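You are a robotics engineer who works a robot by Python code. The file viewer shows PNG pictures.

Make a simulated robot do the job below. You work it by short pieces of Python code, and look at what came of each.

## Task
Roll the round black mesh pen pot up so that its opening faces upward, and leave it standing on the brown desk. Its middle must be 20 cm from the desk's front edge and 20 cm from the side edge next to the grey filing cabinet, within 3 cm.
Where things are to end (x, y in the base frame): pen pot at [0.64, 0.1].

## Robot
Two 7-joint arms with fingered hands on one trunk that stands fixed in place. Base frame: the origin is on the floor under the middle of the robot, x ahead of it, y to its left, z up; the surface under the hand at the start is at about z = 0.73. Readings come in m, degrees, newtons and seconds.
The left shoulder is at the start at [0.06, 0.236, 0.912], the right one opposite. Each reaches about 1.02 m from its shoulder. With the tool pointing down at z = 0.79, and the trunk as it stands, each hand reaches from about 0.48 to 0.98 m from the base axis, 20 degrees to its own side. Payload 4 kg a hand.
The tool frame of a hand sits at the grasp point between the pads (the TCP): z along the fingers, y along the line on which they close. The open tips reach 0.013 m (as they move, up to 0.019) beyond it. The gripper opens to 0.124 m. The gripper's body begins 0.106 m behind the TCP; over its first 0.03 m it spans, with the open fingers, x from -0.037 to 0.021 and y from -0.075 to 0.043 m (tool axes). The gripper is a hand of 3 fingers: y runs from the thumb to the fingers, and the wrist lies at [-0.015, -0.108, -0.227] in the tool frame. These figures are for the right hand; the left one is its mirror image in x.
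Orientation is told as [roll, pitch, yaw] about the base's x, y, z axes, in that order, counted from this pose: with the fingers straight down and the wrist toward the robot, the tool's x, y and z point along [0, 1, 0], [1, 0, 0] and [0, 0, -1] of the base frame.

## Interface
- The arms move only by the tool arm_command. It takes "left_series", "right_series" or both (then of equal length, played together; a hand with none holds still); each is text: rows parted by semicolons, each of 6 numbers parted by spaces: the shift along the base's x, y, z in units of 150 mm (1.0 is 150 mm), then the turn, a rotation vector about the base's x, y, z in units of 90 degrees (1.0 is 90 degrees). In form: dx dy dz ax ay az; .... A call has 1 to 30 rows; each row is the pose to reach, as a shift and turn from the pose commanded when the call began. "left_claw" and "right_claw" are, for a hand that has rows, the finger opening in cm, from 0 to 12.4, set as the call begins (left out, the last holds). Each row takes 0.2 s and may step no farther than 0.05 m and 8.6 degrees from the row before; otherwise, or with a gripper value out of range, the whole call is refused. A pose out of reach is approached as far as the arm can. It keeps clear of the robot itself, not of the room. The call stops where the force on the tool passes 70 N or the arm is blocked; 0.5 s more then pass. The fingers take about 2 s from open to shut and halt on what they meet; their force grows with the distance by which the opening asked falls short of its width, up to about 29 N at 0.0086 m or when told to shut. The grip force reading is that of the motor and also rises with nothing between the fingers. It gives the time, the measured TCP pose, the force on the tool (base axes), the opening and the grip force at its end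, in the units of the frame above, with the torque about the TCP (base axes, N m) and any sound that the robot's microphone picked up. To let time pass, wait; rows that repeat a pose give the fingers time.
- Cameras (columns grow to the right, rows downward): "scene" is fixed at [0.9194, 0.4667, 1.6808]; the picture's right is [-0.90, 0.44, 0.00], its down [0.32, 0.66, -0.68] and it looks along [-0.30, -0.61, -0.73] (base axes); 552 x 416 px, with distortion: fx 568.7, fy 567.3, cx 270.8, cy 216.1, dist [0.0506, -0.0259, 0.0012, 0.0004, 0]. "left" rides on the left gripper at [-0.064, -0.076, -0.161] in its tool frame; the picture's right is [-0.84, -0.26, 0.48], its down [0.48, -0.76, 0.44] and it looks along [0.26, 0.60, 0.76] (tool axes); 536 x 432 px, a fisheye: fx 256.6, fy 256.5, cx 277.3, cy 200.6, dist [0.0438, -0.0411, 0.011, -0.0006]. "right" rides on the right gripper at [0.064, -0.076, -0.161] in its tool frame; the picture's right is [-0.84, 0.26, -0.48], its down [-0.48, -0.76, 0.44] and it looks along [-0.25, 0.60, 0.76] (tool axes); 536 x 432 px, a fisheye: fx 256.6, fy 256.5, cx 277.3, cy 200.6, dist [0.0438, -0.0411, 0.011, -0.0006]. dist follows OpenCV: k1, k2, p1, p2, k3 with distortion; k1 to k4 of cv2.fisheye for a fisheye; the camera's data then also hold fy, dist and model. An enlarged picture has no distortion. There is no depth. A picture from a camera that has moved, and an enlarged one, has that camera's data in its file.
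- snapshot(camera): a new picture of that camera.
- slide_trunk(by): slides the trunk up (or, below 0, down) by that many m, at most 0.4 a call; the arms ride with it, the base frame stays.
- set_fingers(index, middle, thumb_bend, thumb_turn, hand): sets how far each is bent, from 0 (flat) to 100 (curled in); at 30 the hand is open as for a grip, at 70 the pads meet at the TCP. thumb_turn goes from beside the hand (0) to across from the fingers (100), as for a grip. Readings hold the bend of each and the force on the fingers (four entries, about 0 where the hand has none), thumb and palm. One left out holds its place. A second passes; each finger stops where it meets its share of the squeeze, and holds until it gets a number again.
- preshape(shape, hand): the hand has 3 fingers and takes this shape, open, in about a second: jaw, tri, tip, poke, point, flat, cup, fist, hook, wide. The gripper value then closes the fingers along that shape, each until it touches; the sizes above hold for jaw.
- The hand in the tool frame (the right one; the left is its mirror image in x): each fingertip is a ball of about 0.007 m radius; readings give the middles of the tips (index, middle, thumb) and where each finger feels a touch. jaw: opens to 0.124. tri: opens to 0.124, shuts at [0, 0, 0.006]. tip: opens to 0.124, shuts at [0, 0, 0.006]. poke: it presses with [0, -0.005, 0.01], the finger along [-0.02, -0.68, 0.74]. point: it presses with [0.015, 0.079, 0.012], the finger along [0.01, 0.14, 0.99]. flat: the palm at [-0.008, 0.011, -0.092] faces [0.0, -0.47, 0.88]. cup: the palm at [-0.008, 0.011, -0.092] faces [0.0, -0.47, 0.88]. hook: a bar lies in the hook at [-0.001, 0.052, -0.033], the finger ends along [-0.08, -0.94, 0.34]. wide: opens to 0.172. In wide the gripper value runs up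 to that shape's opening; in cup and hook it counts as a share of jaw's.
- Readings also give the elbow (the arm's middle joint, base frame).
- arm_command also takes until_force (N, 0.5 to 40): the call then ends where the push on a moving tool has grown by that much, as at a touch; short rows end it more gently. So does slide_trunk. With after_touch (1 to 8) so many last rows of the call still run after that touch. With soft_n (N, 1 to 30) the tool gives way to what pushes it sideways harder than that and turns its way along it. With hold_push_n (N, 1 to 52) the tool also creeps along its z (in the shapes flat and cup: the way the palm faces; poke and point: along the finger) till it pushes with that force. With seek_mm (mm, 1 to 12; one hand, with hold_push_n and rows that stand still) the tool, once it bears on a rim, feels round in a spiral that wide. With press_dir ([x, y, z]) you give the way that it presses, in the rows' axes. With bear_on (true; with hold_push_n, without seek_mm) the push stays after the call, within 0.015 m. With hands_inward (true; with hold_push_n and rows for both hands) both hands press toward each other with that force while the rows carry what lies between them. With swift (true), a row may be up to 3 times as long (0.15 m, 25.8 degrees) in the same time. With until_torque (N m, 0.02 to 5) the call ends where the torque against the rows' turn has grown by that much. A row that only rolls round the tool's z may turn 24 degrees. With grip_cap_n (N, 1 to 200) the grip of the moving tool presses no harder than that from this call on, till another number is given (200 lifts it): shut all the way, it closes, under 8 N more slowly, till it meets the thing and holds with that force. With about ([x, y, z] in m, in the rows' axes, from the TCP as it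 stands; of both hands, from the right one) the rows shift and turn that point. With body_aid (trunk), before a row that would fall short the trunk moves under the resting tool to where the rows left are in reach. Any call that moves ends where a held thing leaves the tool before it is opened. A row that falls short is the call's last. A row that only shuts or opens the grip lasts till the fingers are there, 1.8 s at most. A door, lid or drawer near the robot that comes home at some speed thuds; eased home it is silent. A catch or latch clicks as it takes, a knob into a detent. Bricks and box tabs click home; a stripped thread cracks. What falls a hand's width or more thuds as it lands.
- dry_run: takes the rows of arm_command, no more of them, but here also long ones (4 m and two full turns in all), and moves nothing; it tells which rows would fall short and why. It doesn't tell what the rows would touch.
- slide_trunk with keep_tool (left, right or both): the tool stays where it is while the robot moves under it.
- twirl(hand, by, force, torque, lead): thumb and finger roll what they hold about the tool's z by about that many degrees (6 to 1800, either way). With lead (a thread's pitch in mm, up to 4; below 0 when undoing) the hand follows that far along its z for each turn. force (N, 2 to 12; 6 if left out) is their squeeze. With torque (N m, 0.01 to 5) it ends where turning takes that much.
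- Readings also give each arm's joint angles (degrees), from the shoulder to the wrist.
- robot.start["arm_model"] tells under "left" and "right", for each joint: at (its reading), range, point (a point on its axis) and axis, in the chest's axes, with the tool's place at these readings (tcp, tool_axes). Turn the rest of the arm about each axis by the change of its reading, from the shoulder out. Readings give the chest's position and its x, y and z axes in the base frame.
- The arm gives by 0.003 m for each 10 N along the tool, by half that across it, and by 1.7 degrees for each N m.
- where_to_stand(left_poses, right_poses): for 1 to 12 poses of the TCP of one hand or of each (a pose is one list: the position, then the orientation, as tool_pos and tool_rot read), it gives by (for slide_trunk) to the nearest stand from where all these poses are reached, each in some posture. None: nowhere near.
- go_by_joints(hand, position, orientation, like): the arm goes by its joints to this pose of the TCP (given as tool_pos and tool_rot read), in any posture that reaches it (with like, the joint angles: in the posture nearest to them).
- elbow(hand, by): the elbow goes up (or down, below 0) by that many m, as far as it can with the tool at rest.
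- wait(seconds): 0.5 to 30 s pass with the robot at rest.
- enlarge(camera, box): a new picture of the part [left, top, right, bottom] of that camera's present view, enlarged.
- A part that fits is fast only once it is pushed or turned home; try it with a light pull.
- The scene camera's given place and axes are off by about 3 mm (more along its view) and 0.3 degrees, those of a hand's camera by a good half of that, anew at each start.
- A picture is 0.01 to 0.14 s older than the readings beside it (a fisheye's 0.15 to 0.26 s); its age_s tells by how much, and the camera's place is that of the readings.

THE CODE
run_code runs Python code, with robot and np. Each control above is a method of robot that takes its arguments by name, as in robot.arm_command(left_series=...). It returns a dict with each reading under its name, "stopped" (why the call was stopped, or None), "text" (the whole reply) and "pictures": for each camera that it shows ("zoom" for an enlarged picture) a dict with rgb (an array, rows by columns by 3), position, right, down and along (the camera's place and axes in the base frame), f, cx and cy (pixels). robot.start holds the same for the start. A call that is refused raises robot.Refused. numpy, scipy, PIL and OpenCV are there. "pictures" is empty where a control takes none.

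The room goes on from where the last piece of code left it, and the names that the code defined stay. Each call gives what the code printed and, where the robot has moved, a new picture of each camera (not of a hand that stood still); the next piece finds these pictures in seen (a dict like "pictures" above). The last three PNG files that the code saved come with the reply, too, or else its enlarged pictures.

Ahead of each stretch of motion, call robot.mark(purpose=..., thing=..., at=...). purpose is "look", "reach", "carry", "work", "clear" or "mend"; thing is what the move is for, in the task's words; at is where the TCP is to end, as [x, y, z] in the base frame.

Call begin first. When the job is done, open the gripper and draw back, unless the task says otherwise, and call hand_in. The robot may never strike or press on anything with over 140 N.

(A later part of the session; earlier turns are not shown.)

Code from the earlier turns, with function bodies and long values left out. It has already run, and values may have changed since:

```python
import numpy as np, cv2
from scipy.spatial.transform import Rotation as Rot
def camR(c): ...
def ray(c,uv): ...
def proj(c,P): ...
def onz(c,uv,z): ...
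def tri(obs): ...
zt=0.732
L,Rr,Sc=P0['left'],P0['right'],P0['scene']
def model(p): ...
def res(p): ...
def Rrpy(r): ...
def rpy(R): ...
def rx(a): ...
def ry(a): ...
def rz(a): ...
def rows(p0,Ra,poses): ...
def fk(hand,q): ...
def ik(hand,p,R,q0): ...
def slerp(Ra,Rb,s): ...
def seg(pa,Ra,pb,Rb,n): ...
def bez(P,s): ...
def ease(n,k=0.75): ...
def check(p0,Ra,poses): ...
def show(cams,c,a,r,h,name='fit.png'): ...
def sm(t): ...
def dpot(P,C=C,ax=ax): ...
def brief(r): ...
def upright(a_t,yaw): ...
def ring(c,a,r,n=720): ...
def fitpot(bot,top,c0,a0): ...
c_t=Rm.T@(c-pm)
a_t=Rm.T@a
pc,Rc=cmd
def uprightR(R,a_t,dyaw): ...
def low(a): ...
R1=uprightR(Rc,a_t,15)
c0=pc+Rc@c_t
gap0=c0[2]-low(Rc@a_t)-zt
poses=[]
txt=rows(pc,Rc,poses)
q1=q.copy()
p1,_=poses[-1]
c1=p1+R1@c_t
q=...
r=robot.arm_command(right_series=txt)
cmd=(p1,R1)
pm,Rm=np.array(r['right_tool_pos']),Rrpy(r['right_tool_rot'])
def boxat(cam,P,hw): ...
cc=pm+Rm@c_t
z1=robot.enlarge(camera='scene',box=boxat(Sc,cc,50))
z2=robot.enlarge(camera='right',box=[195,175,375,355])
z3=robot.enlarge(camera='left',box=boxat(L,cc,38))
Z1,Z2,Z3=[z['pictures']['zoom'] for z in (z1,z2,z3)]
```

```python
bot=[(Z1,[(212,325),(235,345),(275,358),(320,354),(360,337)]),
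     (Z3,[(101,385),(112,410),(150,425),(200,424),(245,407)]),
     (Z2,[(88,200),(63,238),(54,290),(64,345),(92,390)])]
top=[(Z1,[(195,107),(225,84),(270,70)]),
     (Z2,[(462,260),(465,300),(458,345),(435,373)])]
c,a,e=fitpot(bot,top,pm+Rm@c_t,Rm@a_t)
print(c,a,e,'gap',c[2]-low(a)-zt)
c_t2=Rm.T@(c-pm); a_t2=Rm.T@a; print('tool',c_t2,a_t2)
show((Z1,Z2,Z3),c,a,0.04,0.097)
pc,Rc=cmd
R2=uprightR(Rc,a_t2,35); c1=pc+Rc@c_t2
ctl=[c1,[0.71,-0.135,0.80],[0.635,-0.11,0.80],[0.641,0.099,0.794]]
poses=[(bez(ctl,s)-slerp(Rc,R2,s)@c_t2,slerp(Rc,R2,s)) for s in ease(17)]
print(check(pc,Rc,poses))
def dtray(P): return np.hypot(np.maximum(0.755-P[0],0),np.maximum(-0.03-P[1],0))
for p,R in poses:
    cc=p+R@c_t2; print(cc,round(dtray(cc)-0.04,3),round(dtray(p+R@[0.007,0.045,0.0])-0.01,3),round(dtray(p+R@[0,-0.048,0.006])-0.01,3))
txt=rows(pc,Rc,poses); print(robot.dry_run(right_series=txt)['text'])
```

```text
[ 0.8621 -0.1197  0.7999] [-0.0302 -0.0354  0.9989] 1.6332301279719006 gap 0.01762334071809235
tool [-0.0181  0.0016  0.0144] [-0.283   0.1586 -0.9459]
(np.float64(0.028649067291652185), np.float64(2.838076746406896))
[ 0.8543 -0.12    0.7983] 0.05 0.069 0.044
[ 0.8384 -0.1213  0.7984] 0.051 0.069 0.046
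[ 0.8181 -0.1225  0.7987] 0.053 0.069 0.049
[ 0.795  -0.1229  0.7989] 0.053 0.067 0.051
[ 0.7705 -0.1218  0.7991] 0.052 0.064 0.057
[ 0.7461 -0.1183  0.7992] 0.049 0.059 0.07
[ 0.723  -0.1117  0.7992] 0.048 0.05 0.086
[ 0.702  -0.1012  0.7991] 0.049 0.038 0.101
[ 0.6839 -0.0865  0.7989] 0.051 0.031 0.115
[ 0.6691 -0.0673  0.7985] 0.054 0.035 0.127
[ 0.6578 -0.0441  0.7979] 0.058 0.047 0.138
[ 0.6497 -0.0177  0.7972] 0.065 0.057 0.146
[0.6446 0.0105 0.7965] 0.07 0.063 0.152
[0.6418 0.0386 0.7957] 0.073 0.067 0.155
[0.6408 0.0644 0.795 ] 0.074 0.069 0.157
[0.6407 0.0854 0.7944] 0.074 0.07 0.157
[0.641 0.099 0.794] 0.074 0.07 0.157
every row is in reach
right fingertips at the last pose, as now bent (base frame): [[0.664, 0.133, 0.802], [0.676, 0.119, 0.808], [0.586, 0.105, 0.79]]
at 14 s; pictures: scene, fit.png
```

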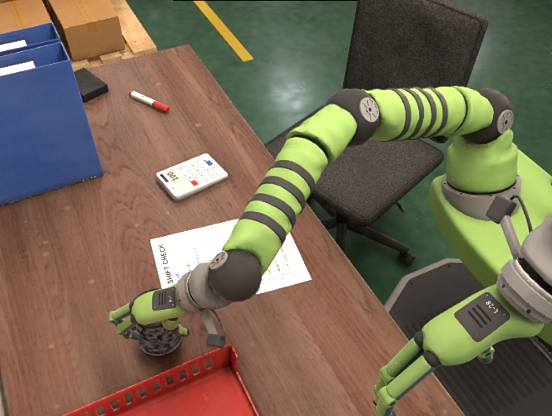

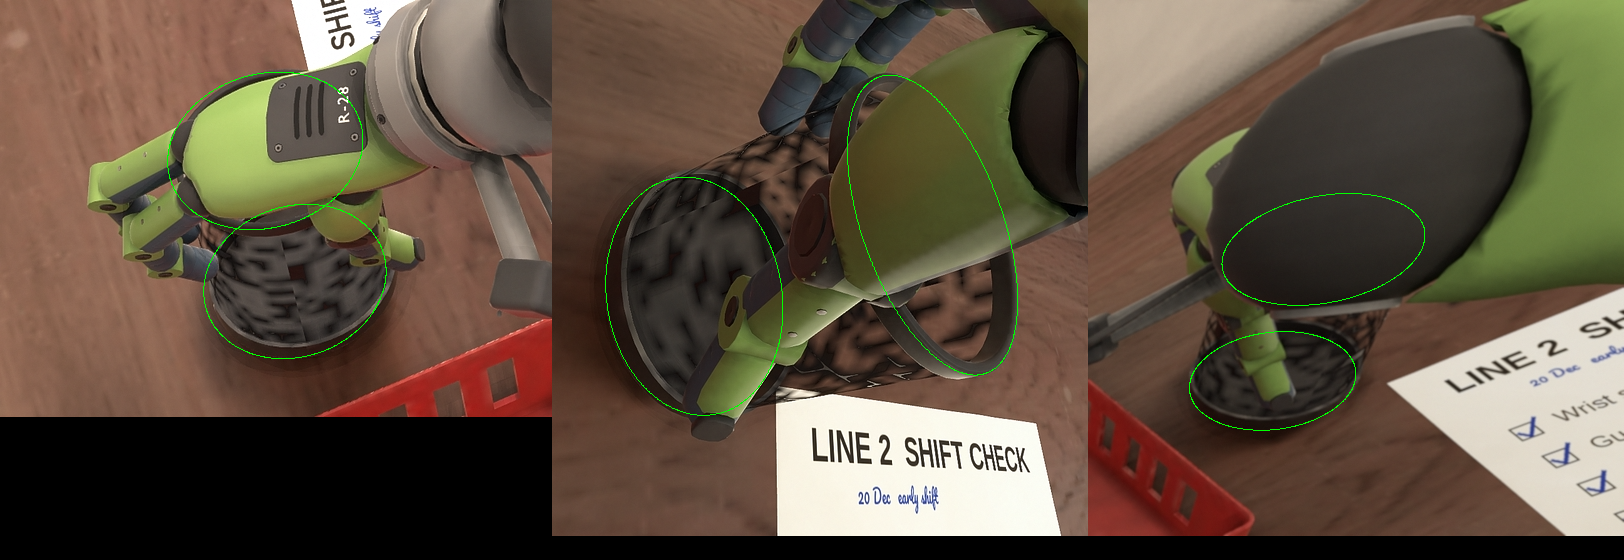

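```python
p2=poses[-1][0]
robot.mark(purpose='carry',thing='round black mesh pen pot',at=(p2-[0,0,0.014]).tolist())
r=robot.arm_command(right_series=txt); cmd=(p2,R2); brief(r)
pm,Rm=np.array(r['right_tool_pos']),Rrpy(r['right_tool_rot'])
cc=pm+Rm@c_t2; print(cc,Rm@a_t2)
z1=robot.enlarge(camera='scene',box=boxat(Sc,cc,50))
z2=robot.enlarge(camera='right',box=[195,175,375,355])
z3=robot.enlarge(camera='left',box=boxat(L,cc,50))
Z1,Z2,Z3=[z['pictures']['zoom'] for z in (z1,z2,z3)]
show((Z1,Z2,Z3),cc,Rm@a_t2,0.04,0.097)
```

```text
stopped None t 18.4
right_tool_pos: [0.6307, 0.1178, 0.803]
right_tool_rot: [-16.8, -9.1, 14.2]
right_force: [-0.1, -0.4, -1.4]
right_ft_torque: [0.01, 0.01, 0.0]
right_gripper_width: 0.0784
right_gripper_force: 10.3
right_shape: jaw
right_bend: [52.0, 46.0, 42.0, 99.0]
right_finger forces: [2.5, 7.8, 0.1, 0.0, 9.6, 0.0]
right_fingertips: [[0.0072, 0.0349, 0.0041], [-0.0096, 0.0443, 0.0048], [0.0008, -0.0477, 0.0053]]
right_touch: [[0.0047, 0.0306, 0.0042], [-0.0088, 0.0397, 0.0049], [0.0004, -0.028, -0.0148]]
right_joint angles: [-17.1, 53.2, 35.3, 97.4, 77.1, -66.3, -96.4]
right_elbow: [0.3758, -0.1952, 1.1514]
right joints allow a turn about the tool's z of: [120.0, -50.0]
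[0.6388 0.0977 0.7948] [-0.0001  0.0025  1.    ]
at 18 s; pictures: scene, right, fit.png
```

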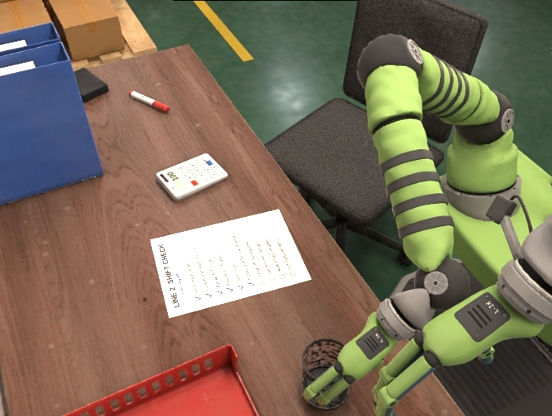

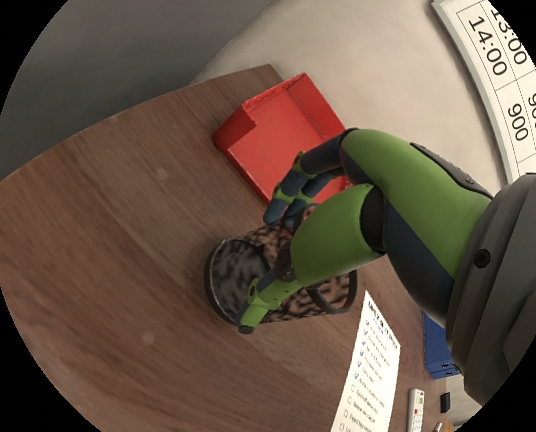

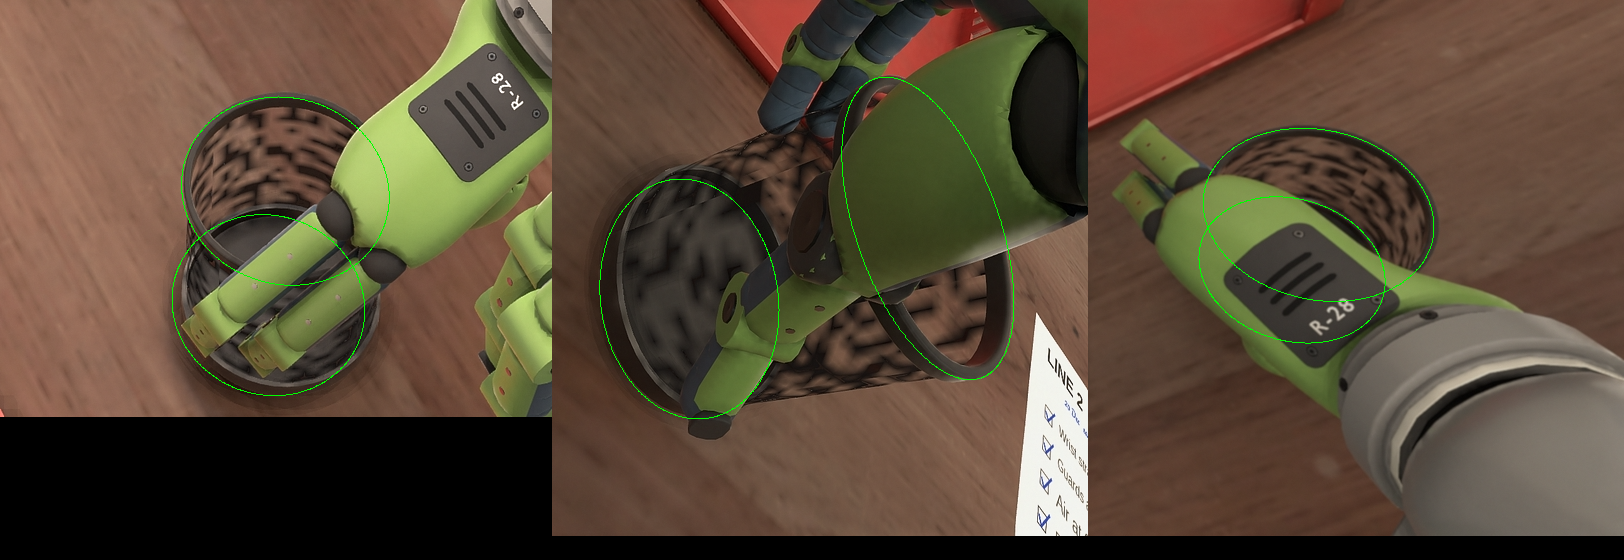

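```python
pc,Rc=cmd
poses=[(pc+np.array([0.001,0.001,-0.017])*s,Rc) for s in (0.25,0.5,0.7,0.85,1.0)]
robot.mark(purpose='carry',thing='round black mesh pen pot',at=poses[-1][0].tolist())
r=robot.arm_command(right_series=rows(pc,Rc,poses),until_force=2.5); brief(r)
pm,Rm=np.array(r['right_tool_pos']),Rrpy(r['right_tool_rot'])
cc=pm+Rm@c_t2; print(cc,Rm@a_t2)
z1=robot.enlarge(camera='scene',box=boxat(Sc,cc,50))
z2=robot.enlarge(camera='right',box=[195,175,375,355])
Z1,Z2=[z['pictures']['zoom'] for z in (z1,z2)]
show((Z1,Z2),np.array([cc[0],cc[1],zt+0.0485]),np.array([0,0,1.]),0.04,0.097)
```

```text
stopped None t 19.8
right_tool_pos: [0.6317, 0.1189, 0.7871]
right_tool_rot: [-16.8, -9.1, 14.2]
right_force: [0.8, -0.2, -1.0]
right_ft_torque: [0.0, -0.03, 0.04]
right_gripper_width: 0.0784
right_gripper_force: 10.4
right_shape: jaw
right_bend: [52.0, 46.0, 42.0, 99.0]
right_finger forces: [2.1, 7.9, 0.0, 0.1, 9.8, 0.0]
right_fingertips: [[0.0072, 0.0349, 0.0041], [-0.0096, 0.0443, 0.0048], [0.0008, -0.0477, 0.0053]]
right_touch: [[0.0045, 0.0314, 0.0035], [-0.0092, 0.04, 0.0056], [-0.0001, -0.0273, -0.0151]]
right_joint angles: [-17.2, 54.5, 34.4, 97.7, 75.6, -65.8, -94.7]
right_elbow: [0.378, -0.191, 1.1435]
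right joints allow a turn about the tool's z of: [130.0, -50.0]
[0.6398 0.0988 0.7789] [-0.0001  0.0025  1.    ]
at 20 s; pictures: scene, right, fit.png
```

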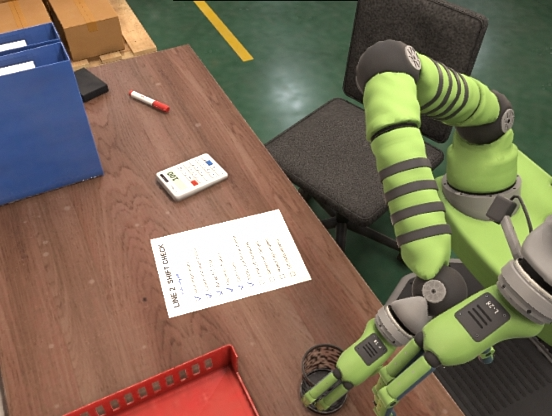

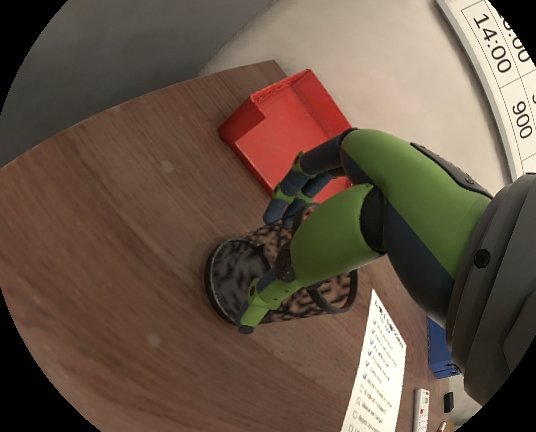

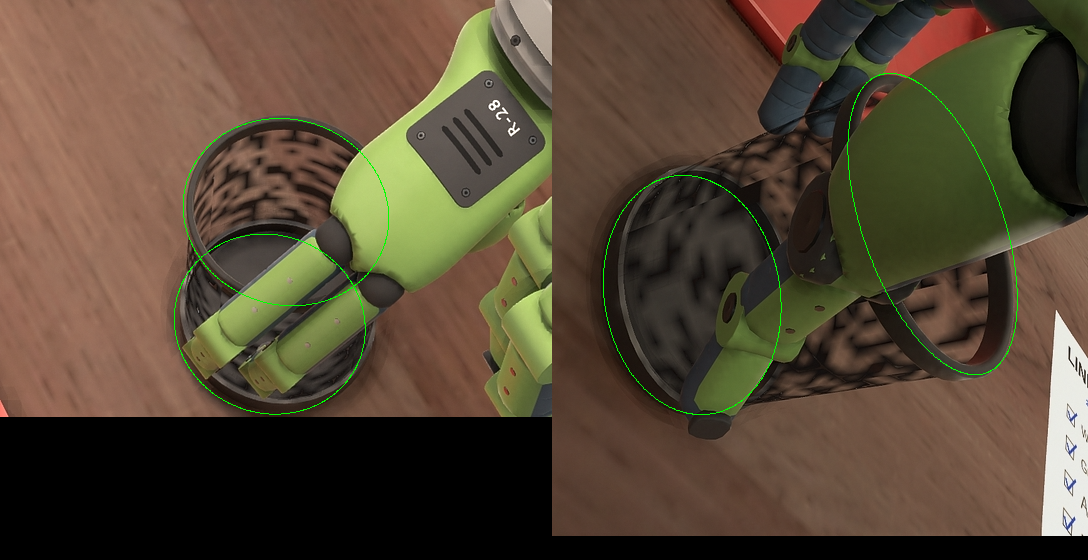

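```python
pc=poses[-1][0]
poses=[(pc+np.array([0,0,-0.005])*s,Rc) for s in (0.33,0.66,1.0,1.0)]
robot.mark(purpose='carry',thing='round black mesh pen pot',at=poses[-1][0].tolist())
r=robot.arm_command(right_series=rows(pc,Rc,poses),until_force=2.0); brief(r)
pm,Rm=np.array(r['right_tool_pos']),Rrpy(r['right_tool_rot'])
cc=pm+Rm@c_t2; print(cc,Rm@a_t2)
z1=robot.enlarge(camera='scene',box=boxat(Sc,cc,50))
z2=robot.enlarge(camera='right',box=[195,175,375,355])
Z1,Z2=[z['pictures']['zoom'] for z in (z1,z2)]
show((Z1,Z2),np.array([cc[0],cc[1],0.73+0.0485]),np.array([0,0,1.]),0.04,0.097)
```

```text
stopped stopped in row 3 (right hand): the force on the tool changed by as much as was asked; the commanded pose now lies on the row's line, as far along as the tool got t 20.8
right_tool_pos: [0.6323, 0.119, 0.7846]
right_tool_rot: [-17.1, -9.2, 14.0]
right_force: [0.1, 0.6, 0.4]
right_ft_torque: [-0.01, -0.05, 0.01]
right_gripper_width: 0.0787
right_gripper_force: 9.9
right_shape: jaw
right_bend: [52.0, 46.0, 42.0, 99.0]
right_finger forces: [2.3, 8.2, 0.0, 0.1, 10.0, 0.0]
right_fingertips: [[0.0072, 0.0349, 0.0041], [-0.0096, 0.0443, 0.0048], [0.0008, -0.0477, 0.0053]]
right_touch: [[0.0045, 0.031, 0.0037], [-0.0093, 0.0406, 0.0035], [-0.0004, -0.0267, -0.0144]]
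right_joint angles: [-17.2, 54.5, 34.2, 97.8, 75.4, -65.8, -94.5]
right_elbow: [0.3851, -0.1909, 1.1445]
right joints allow a turn about the tool's z of: [130.0, -50.0]
stopped in row 3 (right hand): the force on the tool changed by as much as was asked; the commanded pose now lies on the row's line, as far along as the tool got
[0.6403 0.0988 0.7765] [-0.0031  0.0071  1.    ]
at 21 s; pictures: scene, fit.png
```

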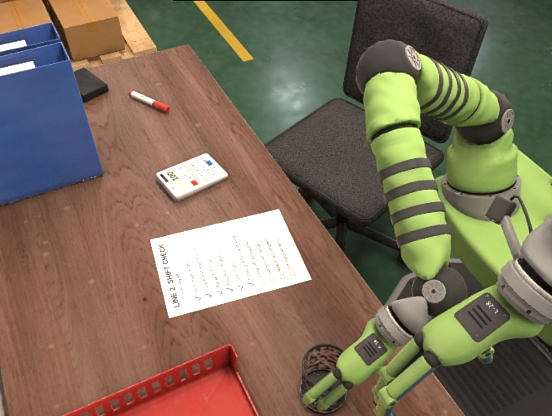

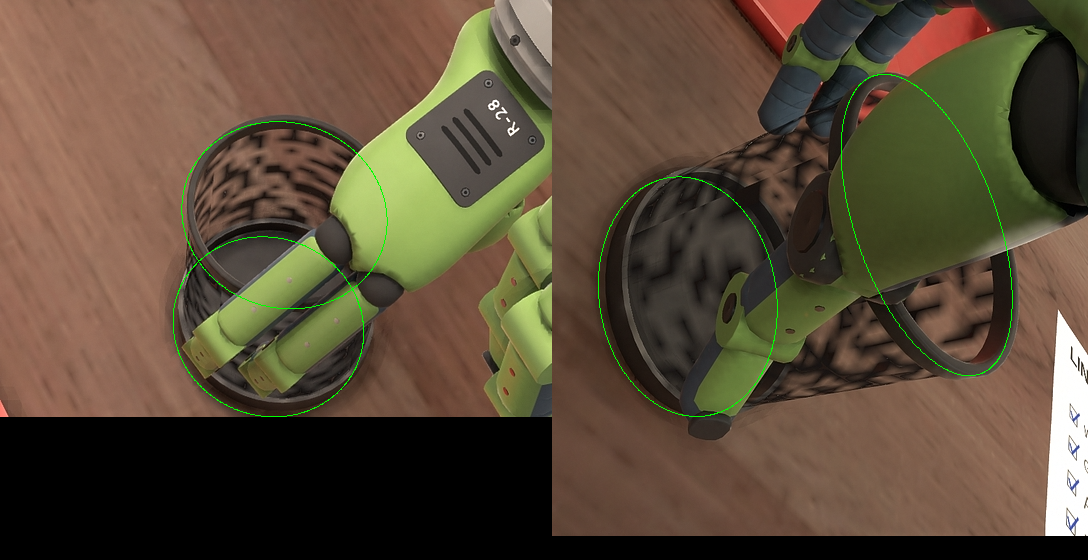

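```python
pc=pm.copy()
ctl=[pc,pc+[0,0,0.12],pc+[0,0,0.16],pc+[-0.03,-0.13,0.18]]
poses=[(pc,Rc)]*4+[(bez(ctl,s),Rc) for s in ease(10)]
print(check(pc,Rc,poses)); txt=rows(pc,Rc,poses)
d=robot.dry_run(right_series=txt); print(d['text'])
if 'every row is in reach' in d['text']:
    robot.mark(purpose='clear',thing='round black mesh pen pot',at=poses[-1][0].tolist())
    r=robot.arm_command(right_series=txt,right_claw=12.4); brief(r)
    cc=np.array([0.64,0.1,0.7795])
    z1=robot.enlarge(camera='scene',box=boxat(Sc,cc,50))
    rc=robot.snapshot(camera='right')['pictures']['right']
    z2=robot.enlarge(camera='right',box=boxat(rc,cc,60))
    z3=robot.enlarge(camera='left',box=boxat(L,cc,50))
    Z1,Z2,Z3=[z['pictures']['zoom'] for z in (z1,z2,z3)]
    show((Z1,Z2,Z3),cc,np.array([0,0,1.]),0.04,0.097)
```

```text
(np.float64(0.030737172405444584), np.float64(0.0))
every row is in reach
right fingertips at the last pose, as now bent (base frame): [[0.635, 0.004, 0.965], [0.647, -0.01, 0.971], [0.557, -0.023, 0.952]]
stopped None t 25.4
right_tool_pos: [0.6018, -0.0096, 0.9669]
right_tool_rot: [-17.0, -9.2, 14.1]
right_force: [0.6, 0.4, -0.3]
right_ft_torque: [0.01, 0.01, 0.02]
right_gripper_width: 0.1237
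right_gripper_force: 0.1
right_shape: jaw
right_bend: [30.0, 30.0, 30.0, 98.0]
right_finger forces: [0.0, 0.0, 0.1, 0.0, 0.1, 0.1]
right_fingertips: [[0.0081, 0.0685, 0.0055], [-0.0087, 0.0689, 0.0053], [-0.0003, -0.0697, 0.0021]]
right_joint angles: [-4.7, 27.3, 43.5, 106.2, 94.6, -61.5, -114.2]
right_elbow: [0.2669, -0.3128, 1.2465]
right joints allow a turn about the tool's z of: [150.0, -40.0]
at 25 s; pictures: scene, right, fit.png
```

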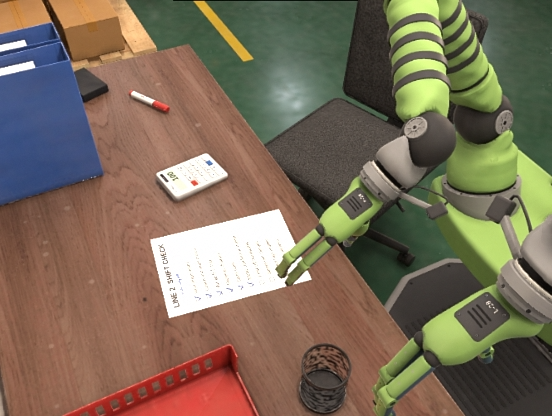

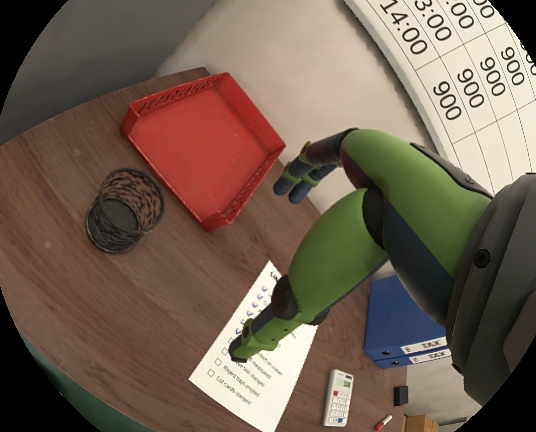

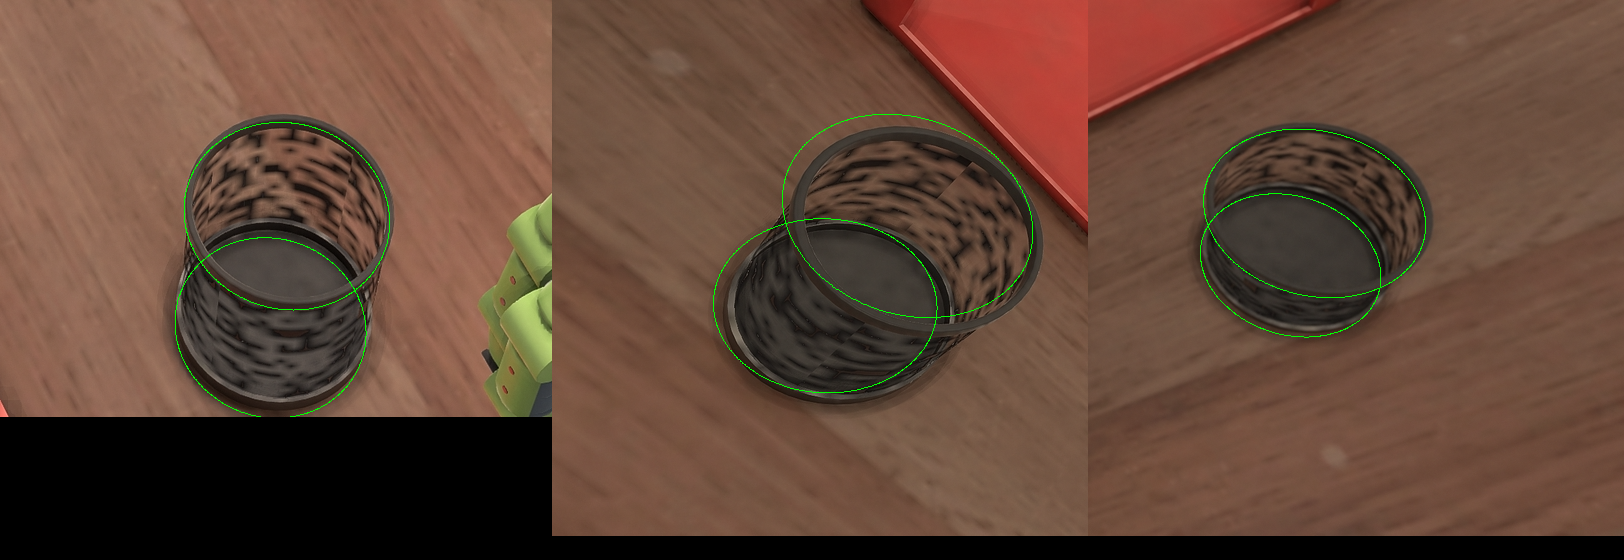

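Request:
hand_in()

```text
Handed in.
```

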